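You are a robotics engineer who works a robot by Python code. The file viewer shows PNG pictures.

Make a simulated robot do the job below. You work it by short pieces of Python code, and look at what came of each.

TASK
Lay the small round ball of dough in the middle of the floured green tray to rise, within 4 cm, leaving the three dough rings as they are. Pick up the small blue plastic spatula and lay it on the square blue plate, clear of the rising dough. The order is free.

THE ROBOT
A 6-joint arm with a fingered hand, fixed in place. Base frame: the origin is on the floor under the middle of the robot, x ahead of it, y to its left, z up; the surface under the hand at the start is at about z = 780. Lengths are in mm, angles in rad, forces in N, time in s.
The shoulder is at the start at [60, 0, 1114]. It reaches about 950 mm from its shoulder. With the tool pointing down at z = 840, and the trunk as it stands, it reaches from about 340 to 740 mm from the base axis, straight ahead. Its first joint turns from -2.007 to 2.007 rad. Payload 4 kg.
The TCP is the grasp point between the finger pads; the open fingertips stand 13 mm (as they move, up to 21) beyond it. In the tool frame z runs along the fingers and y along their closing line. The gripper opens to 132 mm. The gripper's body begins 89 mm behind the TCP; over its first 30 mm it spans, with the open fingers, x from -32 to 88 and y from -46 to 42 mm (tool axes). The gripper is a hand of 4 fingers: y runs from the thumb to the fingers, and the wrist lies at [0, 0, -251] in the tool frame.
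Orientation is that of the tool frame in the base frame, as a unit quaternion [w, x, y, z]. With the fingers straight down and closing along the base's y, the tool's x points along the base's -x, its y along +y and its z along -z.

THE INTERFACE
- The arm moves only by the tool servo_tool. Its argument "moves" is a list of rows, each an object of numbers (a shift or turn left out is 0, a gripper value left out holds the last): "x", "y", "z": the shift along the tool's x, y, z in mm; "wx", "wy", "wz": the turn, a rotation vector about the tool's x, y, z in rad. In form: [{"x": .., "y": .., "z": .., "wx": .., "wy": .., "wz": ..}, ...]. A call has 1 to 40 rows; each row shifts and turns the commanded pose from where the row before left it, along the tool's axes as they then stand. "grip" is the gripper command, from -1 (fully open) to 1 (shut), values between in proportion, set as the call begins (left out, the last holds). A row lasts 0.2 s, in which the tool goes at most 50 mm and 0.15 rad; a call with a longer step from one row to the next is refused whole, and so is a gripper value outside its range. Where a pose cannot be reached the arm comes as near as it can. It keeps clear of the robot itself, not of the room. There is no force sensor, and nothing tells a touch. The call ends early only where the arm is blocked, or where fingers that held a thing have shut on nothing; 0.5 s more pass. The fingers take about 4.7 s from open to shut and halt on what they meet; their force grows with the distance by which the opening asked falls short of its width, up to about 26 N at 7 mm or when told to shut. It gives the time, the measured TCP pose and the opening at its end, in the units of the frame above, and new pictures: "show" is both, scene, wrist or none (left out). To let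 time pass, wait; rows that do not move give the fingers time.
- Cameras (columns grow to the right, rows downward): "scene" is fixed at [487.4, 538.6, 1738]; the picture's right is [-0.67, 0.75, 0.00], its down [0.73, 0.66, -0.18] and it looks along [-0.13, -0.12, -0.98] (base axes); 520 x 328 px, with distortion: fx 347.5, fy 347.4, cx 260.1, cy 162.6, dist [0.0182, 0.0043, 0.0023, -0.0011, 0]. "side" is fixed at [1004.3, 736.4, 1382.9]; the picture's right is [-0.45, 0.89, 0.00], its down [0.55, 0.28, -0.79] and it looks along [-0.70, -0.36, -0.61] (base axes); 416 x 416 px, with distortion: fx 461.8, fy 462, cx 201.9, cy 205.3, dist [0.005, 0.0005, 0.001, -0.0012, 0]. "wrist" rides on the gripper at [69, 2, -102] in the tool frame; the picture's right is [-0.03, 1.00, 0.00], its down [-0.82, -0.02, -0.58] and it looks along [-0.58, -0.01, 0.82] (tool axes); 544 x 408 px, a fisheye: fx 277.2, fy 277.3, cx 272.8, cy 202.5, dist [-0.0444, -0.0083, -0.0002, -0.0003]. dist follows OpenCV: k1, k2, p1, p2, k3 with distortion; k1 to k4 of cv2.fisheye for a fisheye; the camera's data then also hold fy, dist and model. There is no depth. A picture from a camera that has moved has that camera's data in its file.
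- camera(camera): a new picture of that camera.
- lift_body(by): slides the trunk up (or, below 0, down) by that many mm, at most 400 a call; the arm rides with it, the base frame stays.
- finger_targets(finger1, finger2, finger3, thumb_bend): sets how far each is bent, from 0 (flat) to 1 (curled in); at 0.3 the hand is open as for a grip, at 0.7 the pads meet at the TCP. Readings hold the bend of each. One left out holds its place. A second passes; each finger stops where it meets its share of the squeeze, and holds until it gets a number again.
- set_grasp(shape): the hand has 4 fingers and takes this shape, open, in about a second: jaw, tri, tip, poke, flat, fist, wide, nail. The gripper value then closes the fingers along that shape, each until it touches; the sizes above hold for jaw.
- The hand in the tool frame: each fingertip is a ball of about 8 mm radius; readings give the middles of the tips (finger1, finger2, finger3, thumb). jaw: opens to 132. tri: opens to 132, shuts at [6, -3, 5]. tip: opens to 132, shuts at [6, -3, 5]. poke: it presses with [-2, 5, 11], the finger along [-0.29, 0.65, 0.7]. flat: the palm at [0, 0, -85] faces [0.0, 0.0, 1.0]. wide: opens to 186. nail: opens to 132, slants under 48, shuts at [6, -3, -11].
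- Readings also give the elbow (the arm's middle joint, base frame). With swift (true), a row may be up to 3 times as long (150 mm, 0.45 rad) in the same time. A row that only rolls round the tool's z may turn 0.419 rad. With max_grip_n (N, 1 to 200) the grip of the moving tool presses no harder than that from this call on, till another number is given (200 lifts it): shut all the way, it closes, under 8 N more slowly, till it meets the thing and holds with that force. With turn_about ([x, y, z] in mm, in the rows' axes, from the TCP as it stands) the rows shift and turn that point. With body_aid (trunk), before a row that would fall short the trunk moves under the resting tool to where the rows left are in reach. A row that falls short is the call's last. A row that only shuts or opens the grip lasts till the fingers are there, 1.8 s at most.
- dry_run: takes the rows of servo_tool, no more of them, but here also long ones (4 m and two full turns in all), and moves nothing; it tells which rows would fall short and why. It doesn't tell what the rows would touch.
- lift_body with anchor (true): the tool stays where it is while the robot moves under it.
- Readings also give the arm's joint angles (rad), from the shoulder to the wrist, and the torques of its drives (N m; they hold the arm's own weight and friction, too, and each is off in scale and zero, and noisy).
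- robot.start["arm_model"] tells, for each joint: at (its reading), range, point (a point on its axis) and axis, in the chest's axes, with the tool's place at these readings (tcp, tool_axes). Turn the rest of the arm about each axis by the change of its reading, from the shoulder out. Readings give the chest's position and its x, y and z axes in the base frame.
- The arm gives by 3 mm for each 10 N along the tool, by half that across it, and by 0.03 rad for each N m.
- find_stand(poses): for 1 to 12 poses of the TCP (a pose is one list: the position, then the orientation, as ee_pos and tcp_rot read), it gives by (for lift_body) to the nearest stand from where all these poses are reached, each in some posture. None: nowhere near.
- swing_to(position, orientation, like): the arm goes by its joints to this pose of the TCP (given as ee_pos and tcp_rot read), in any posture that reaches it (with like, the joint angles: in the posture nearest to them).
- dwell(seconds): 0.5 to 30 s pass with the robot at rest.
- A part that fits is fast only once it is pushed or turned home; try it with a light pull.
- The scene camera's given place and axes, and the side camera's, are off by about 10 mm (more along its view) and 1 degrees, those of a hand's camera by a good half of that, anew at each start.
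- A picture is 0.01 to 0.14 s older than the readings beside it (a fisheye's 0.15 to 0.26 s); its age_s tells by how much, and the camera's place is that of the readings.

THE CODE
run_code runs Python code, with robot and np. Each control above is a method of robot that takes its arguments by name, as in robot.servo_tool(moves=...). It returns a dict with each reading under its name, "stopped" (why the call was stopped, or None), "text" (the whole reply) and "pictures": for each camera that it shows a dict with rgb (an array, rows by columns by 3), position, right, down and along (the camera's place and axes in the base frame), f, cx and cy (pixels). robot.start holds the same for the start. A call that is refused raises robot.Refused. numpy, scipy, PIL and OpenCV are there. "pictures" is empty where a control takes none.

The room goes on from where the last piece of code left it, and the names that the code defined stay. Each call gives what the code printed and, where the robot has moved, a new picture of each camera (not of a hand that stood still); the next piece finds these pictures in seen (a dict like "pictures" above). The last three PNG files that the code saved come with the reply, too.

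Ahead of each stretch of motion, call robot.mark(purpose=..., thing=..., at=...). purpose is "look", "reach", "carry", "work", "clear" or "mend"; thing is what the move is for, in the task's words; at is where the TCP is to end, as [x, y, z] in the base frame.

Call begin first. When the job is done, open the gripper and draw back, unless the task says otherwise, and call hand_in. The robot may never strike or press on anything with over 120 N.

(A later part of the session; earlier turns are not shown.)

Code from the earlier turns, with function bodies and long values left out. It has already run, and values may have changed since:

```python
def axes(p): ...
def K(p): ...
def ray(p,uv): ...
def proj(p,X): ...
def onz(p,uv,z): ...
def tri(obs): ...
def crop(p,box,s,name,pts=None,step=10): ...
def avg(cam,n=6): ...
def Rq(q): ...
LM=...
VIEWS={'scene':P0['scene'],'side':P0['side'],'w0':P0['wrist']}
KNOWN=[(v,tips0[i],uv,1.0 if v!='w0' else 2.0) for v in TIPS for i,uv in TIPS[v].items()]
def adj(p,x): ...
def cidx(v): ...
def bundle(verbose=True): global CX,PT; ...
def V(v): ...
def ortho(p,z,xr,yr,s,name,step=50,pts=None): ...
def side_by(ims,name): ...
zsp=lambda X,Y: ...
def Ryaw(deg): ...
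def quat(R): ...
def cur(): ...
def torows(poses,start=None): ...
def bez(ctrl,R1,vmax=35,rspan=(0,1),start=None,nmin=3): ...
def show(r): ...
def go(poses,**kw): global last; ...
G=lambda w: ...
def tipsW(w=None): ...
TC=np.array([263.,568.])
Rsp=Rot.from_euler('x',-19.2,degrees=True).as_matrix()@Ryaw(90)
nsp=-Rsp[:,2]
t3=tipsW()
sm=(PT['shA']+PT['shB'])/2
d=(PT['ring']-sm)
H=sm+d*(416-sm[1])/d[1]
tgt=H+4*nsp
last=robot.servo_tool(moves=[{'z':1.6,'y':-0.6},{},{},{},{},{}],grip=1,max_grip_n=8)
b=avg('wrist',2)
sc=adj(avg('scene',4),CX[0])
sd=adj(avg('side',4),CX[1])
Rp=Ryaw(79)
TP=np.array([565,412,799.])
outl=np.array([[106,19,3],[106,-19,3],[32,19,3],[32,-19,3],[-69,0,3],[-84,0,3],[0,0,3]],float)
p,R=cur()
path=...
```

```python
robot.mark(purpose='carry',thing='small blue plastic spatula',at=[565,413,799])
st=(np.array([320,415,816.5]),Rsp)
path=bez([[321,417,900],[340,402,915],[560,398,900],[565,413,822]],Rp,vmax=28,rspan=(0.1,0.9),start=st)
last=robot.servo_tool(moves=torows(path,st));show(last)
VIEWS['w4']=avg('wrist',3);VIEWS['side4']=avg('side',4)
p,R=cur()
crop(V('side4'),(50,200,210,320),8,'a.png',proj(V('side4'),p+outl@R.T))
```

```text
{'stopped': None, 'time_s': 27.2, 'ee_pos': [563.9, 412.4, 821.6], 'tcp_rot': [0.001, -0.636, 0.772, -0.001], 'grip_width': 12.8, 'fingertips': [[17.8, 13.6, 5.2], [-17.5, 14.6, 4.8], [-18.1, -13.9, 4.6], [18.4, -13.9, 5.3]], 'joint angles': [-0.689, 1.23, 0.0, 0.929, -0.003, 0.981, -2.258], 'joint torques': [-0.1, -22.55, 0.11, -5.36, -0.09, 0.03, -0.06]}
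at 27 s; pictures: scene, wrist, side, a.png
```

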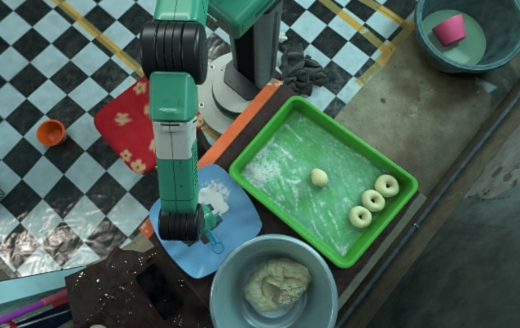

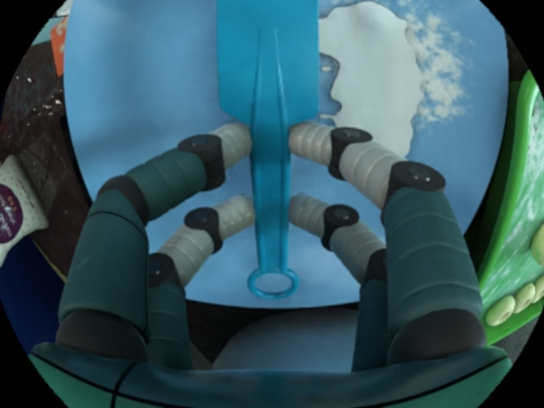

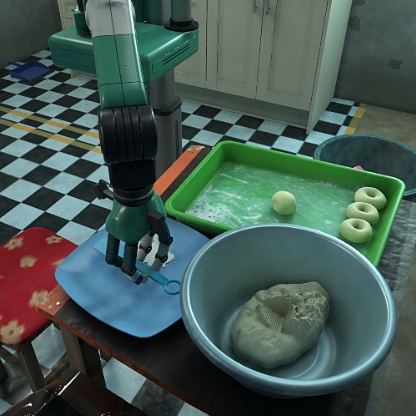

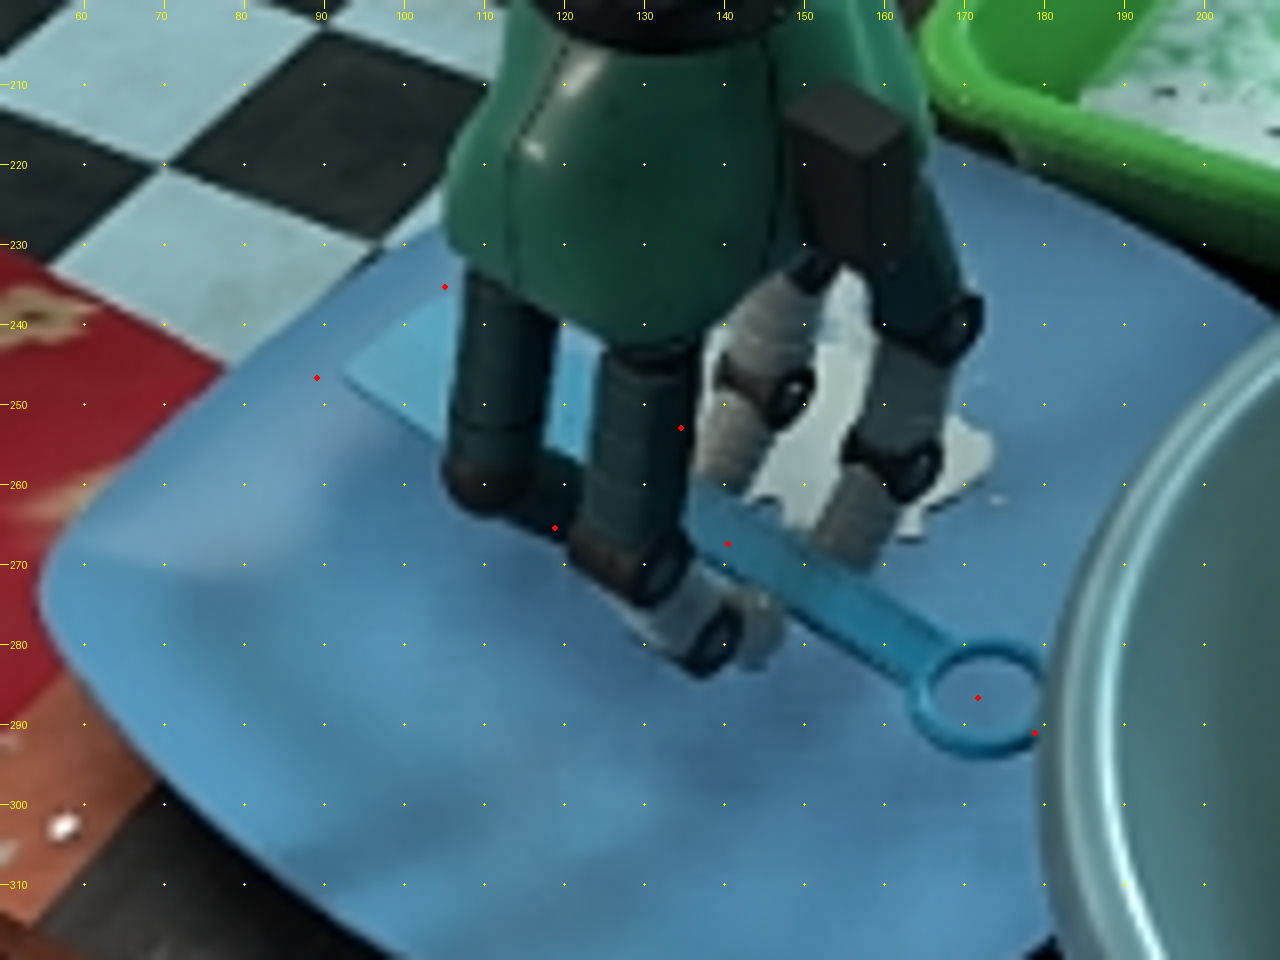

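```python
st=(np.array([565,413,822.]),Rp)
last=robot.servo_tool(moves=torows(bez([[565,413,800.5]],Rp,vmax=8,start=st),st));show(last)
a=avg('side',3);crop(a,(50,200,210,320),8,'a.png')
```

```text
{'stopped': None, 'time_s': 28.6, 'ee_pos': [564.2, 416.2, 801.1], 'tcp_rot': [0.001, -0.636, 0.772, -0.001], 'grip_width': 12.8, 'fingertips': [[17.8, 13.6, 5.2], [-17.5, 14.6, 4.8], [-18.1, -13.9, 4.6], [18.4, -13.9, 5.3]], 'joint angles': [-0.691, 1.276, 0.0, 0.897, -0.003, 0.967, -2.257], 'joint torques': [-0.17, -22.97, -0.02, -5.36, -0.05, 0.03, -0.05]}
at 29 s; pictures: scene, wrist, side, a.png
```

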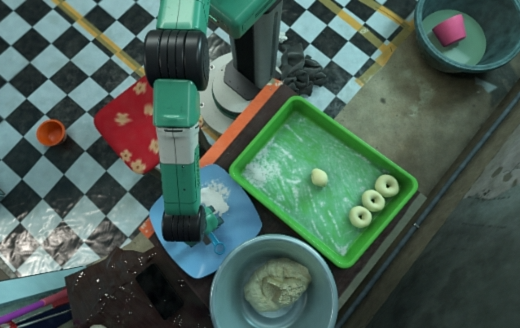

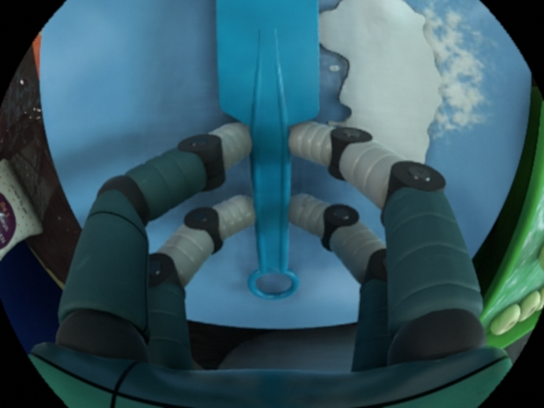

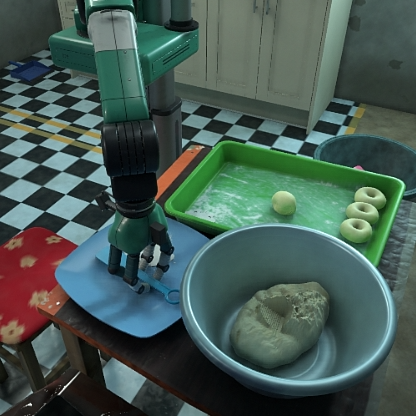

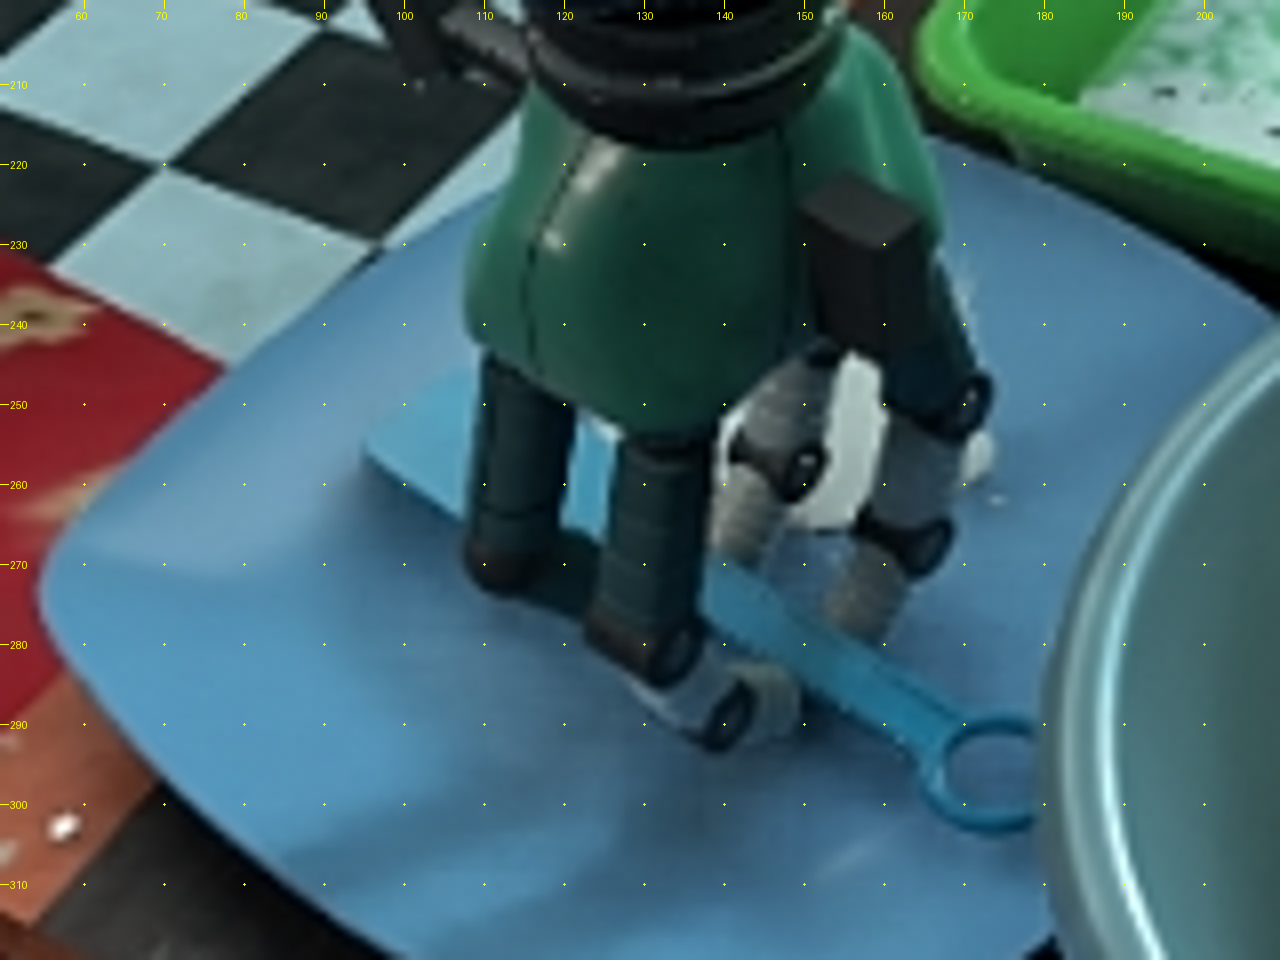

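```python
last=robot.servo_tool(moves=[{'z':2.0}]);show(last)
robot.mark(purpose='clear',thing='small blue plastic spatula',at=[565,414,799])
last=robot.servo_tool(moves=[{}],grip=G(44));show(last)
```

```text
{'stopped': None, 'time_s': 29.1, 'ee_pos': [564.6, 413.7, 799.0], 'tcp_rot': [0.001, -0.636, 0.772, -0.001], 'grip_width': 12.8, 'fingertips': [[17.8, 13.6, 5.2], [-17.5, 14.6, 4.8], [-18.1, -13.9, 4.6], [18.4, -13.9, 5.3]], 'joint angles': [-0.689, 1.279, 0.0, 0.895, -0.003, 0.963, -2.258], 'joint torques': [-0.26, -22.67, -0.41, -5.26, -0.06, 0.08, -0.08]}
{'stopped': None, 'time_s': 30.2, 'ee_pos': [564.6, 413.8, 799.3], 'tcp_rot': [0.001, -0.636, 0.772, -0.002], 'grip_width': 43.3, 'fingertips': [[17.5, 30.3, 5.4], [-18.5, 30.2, 5.3], [-18.1, -30.0, 5.8], [17.7, -29.7, 5.4]], 'joint angles': [-0.689, 1.279, 0.0, 0.895, -0.003, 0.963, -2.258], 'joint torques': [0.51, -22.79, -0.03, -5.59, -0.06, -0.02, -0.02]}
at 30 s; pictures: scene, wrist, side
```

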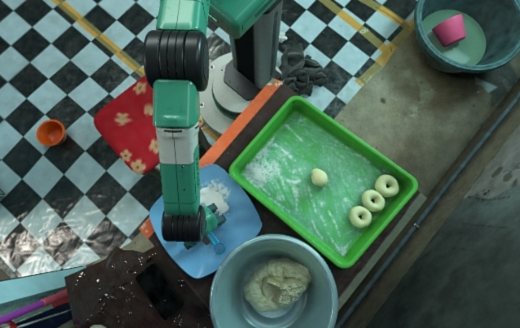

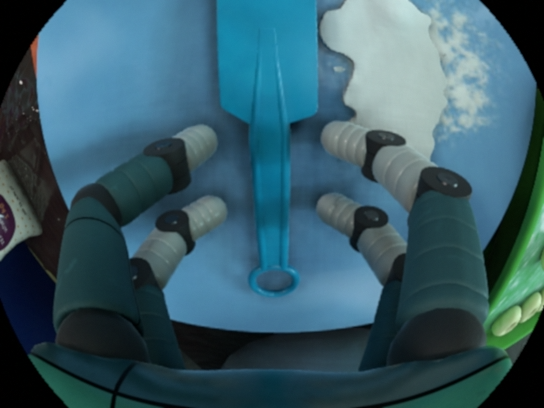

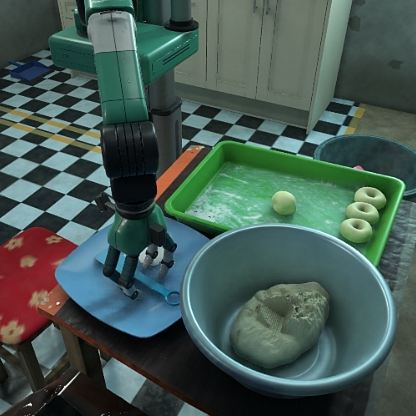

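```python
robot.mark(purpose='clear',thing='small blue plastic spatula',at=[490,330,1010])
st=(np.array([565,413,798.5]),Rp)
last=robot.servo_tool(moves=torows(bez([[565,412,950],[490,330,1010]],Rp,vmax=30,start=st),st),grip=-1);show(last)
sc=adj(avg('scene',4),CX[0]);sd=adj(avg('side',4),CX[1])
side_by([ortho(V('scene'),800,(80,740),(250,820),1.5,None,50,[TC]),ortho(sc,800,(80,740),(250,820),1.5,None,50,[TC])],'a.png')
crop(sd,(40,130,416,350),4,'b.png',step=20)
crop(sc,(295,155,345,205),14,'c.png')
```

```text
{'stopped': None, 'time_s': 33.2, 'ee_pos': [487.8, 331.7, 1009.4], 'tcp_rot': [0.002, -0.636, 0.772, -0.002], 'grip_width': 130.4, 'fingertips': [[18.3, 73.8, 4.8], [-18.3, 73.4, 4.9], [-18.1, -74.2, 4.9], [18.2, -73.9, 4.9]], 'joint angles': [-0.66, 0.665, 0.0, 1.496, -0.003, 0.976, -2.288], 'joint torques': [-0.91, -17.55, -0.16, -4.86, -0.07, 0.08, -0.04]}
at 33 s; pictures: scene, wrist, side, a.png, b.png, c.png
```

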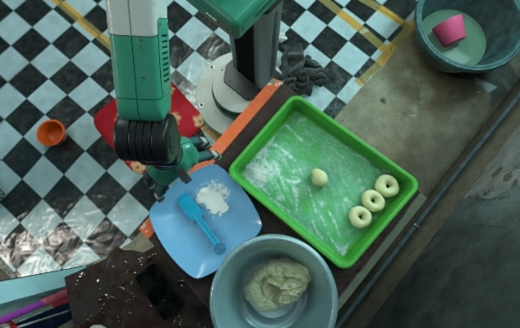

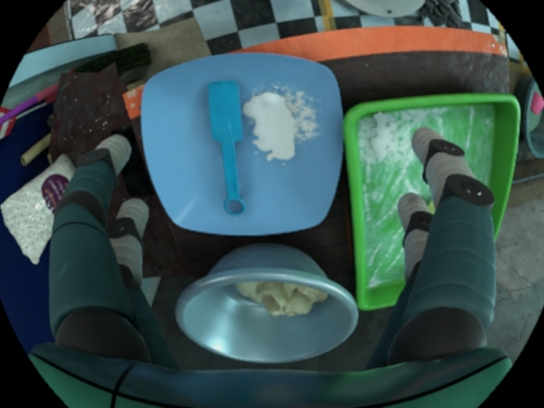

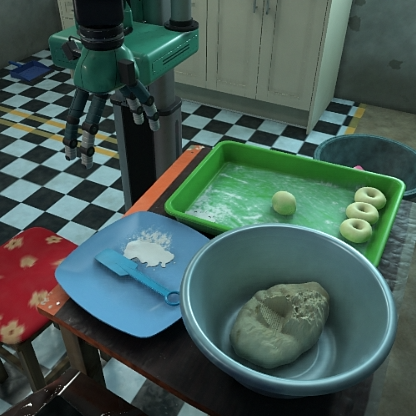

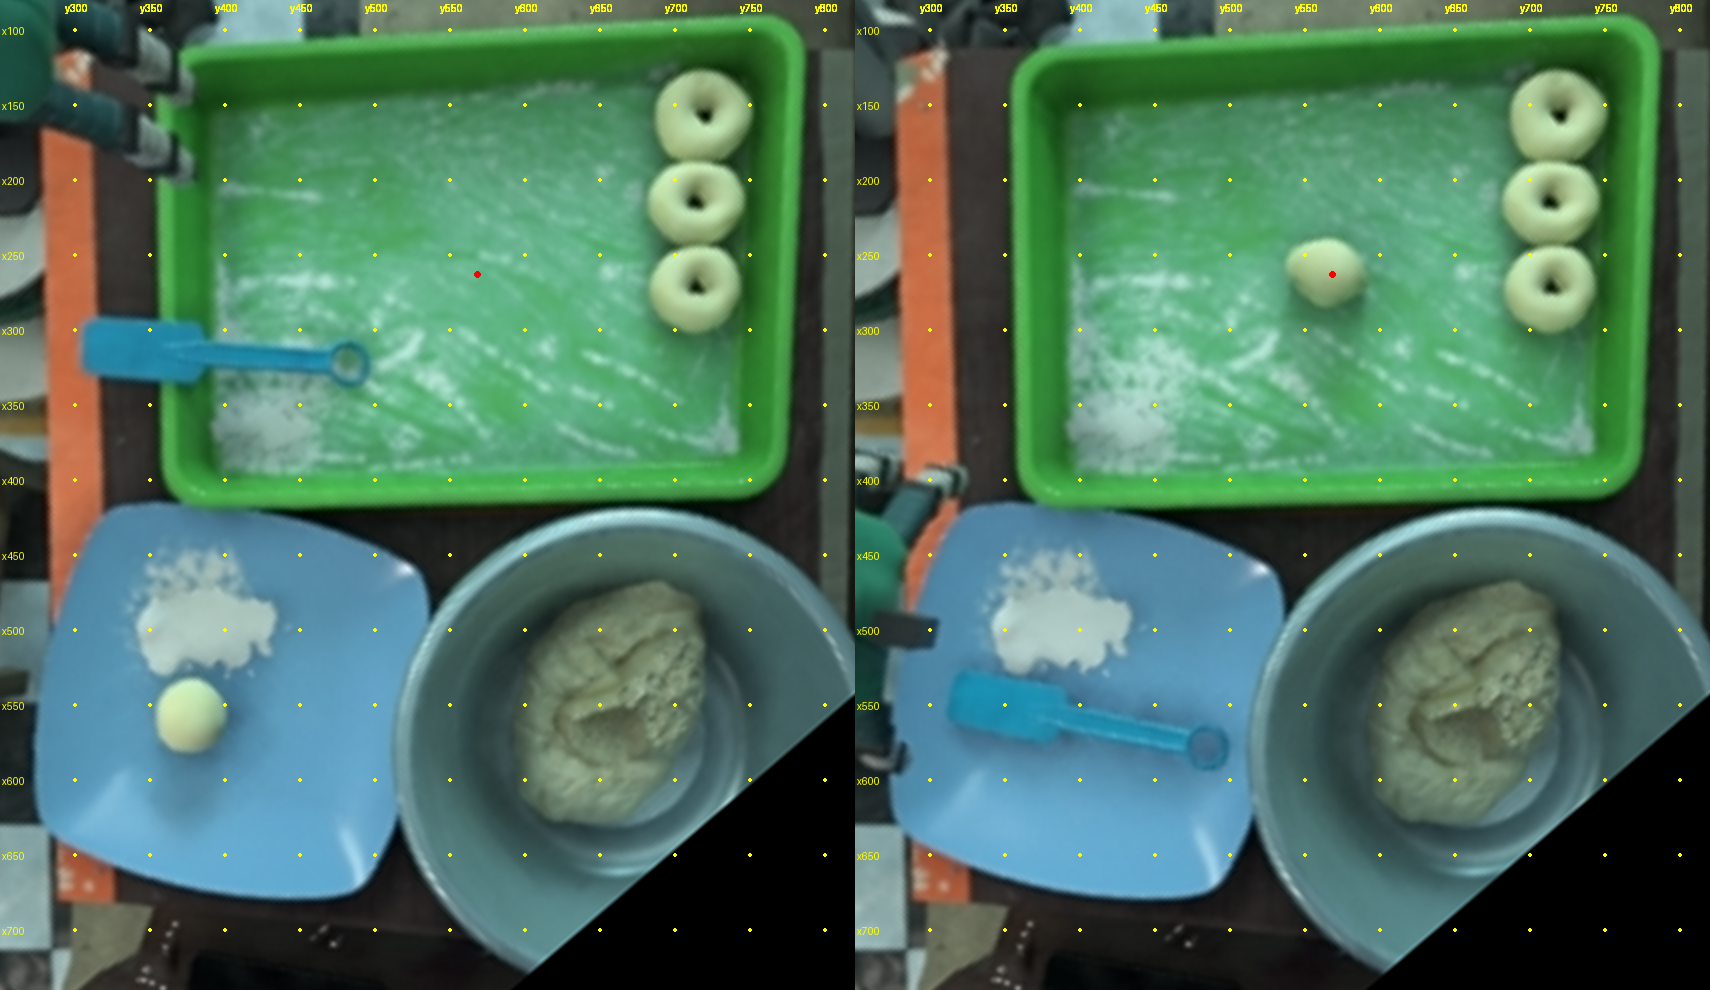

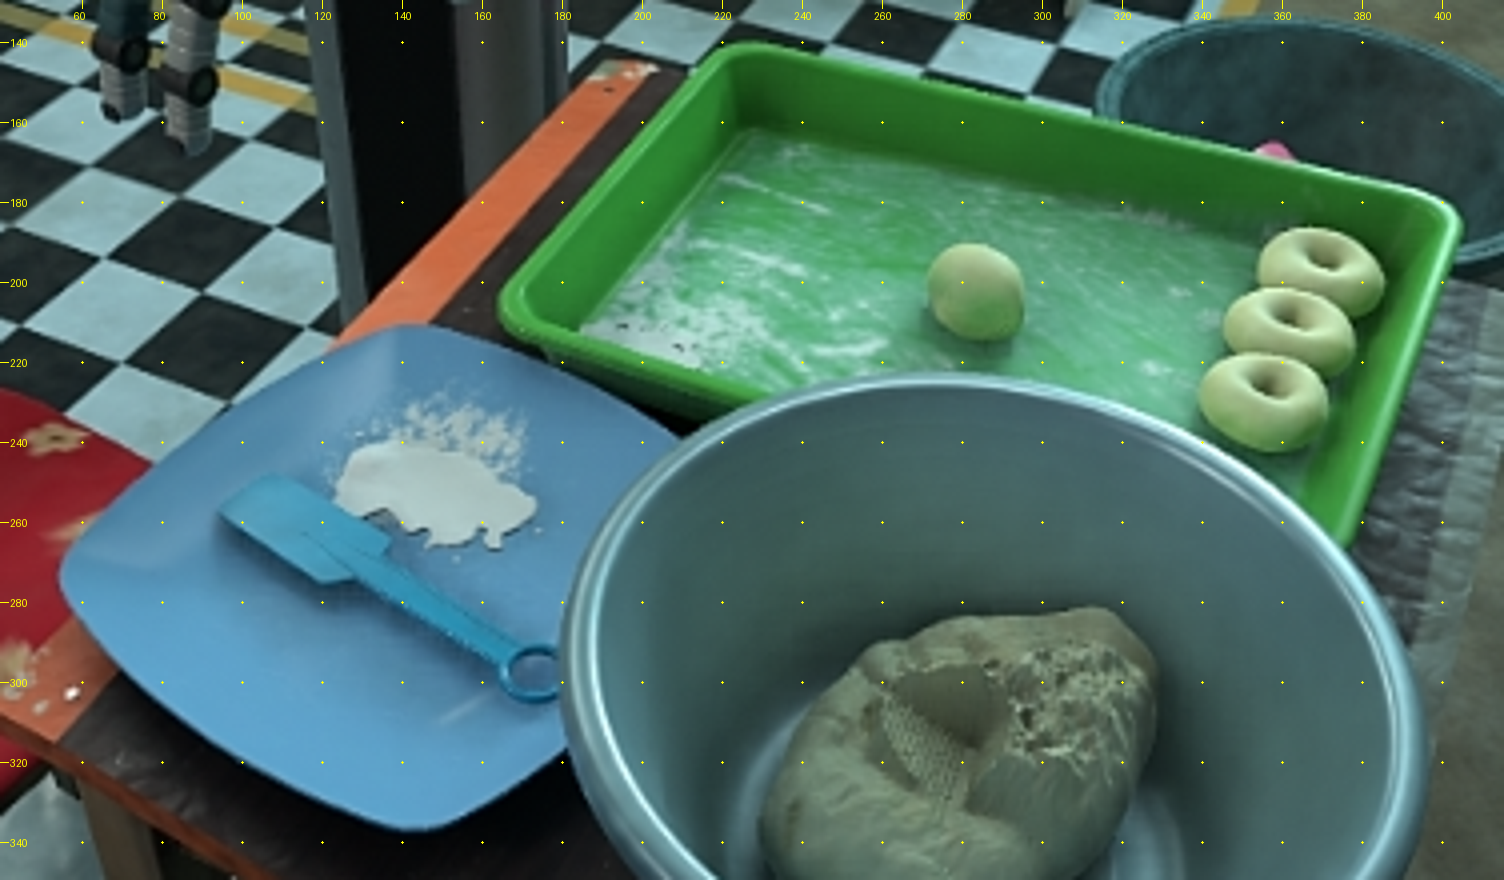

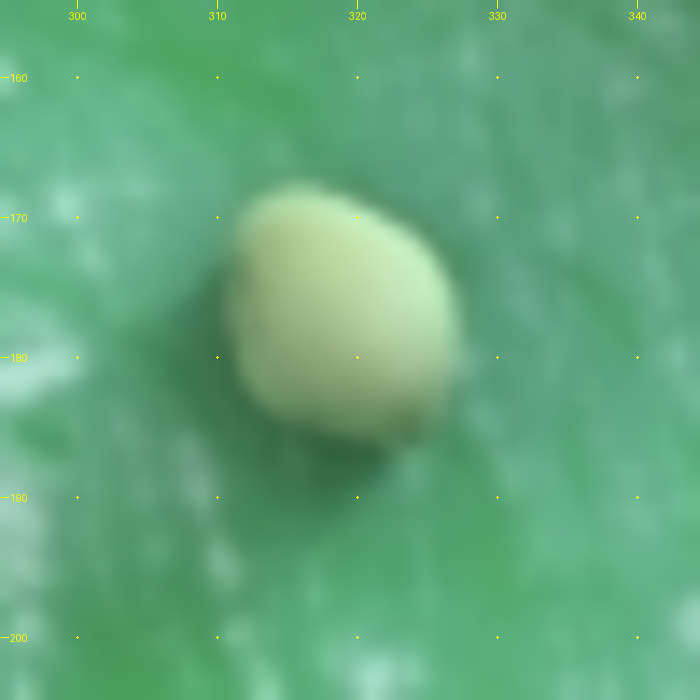

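Request:
hand_in()

```text
Handed in.
```

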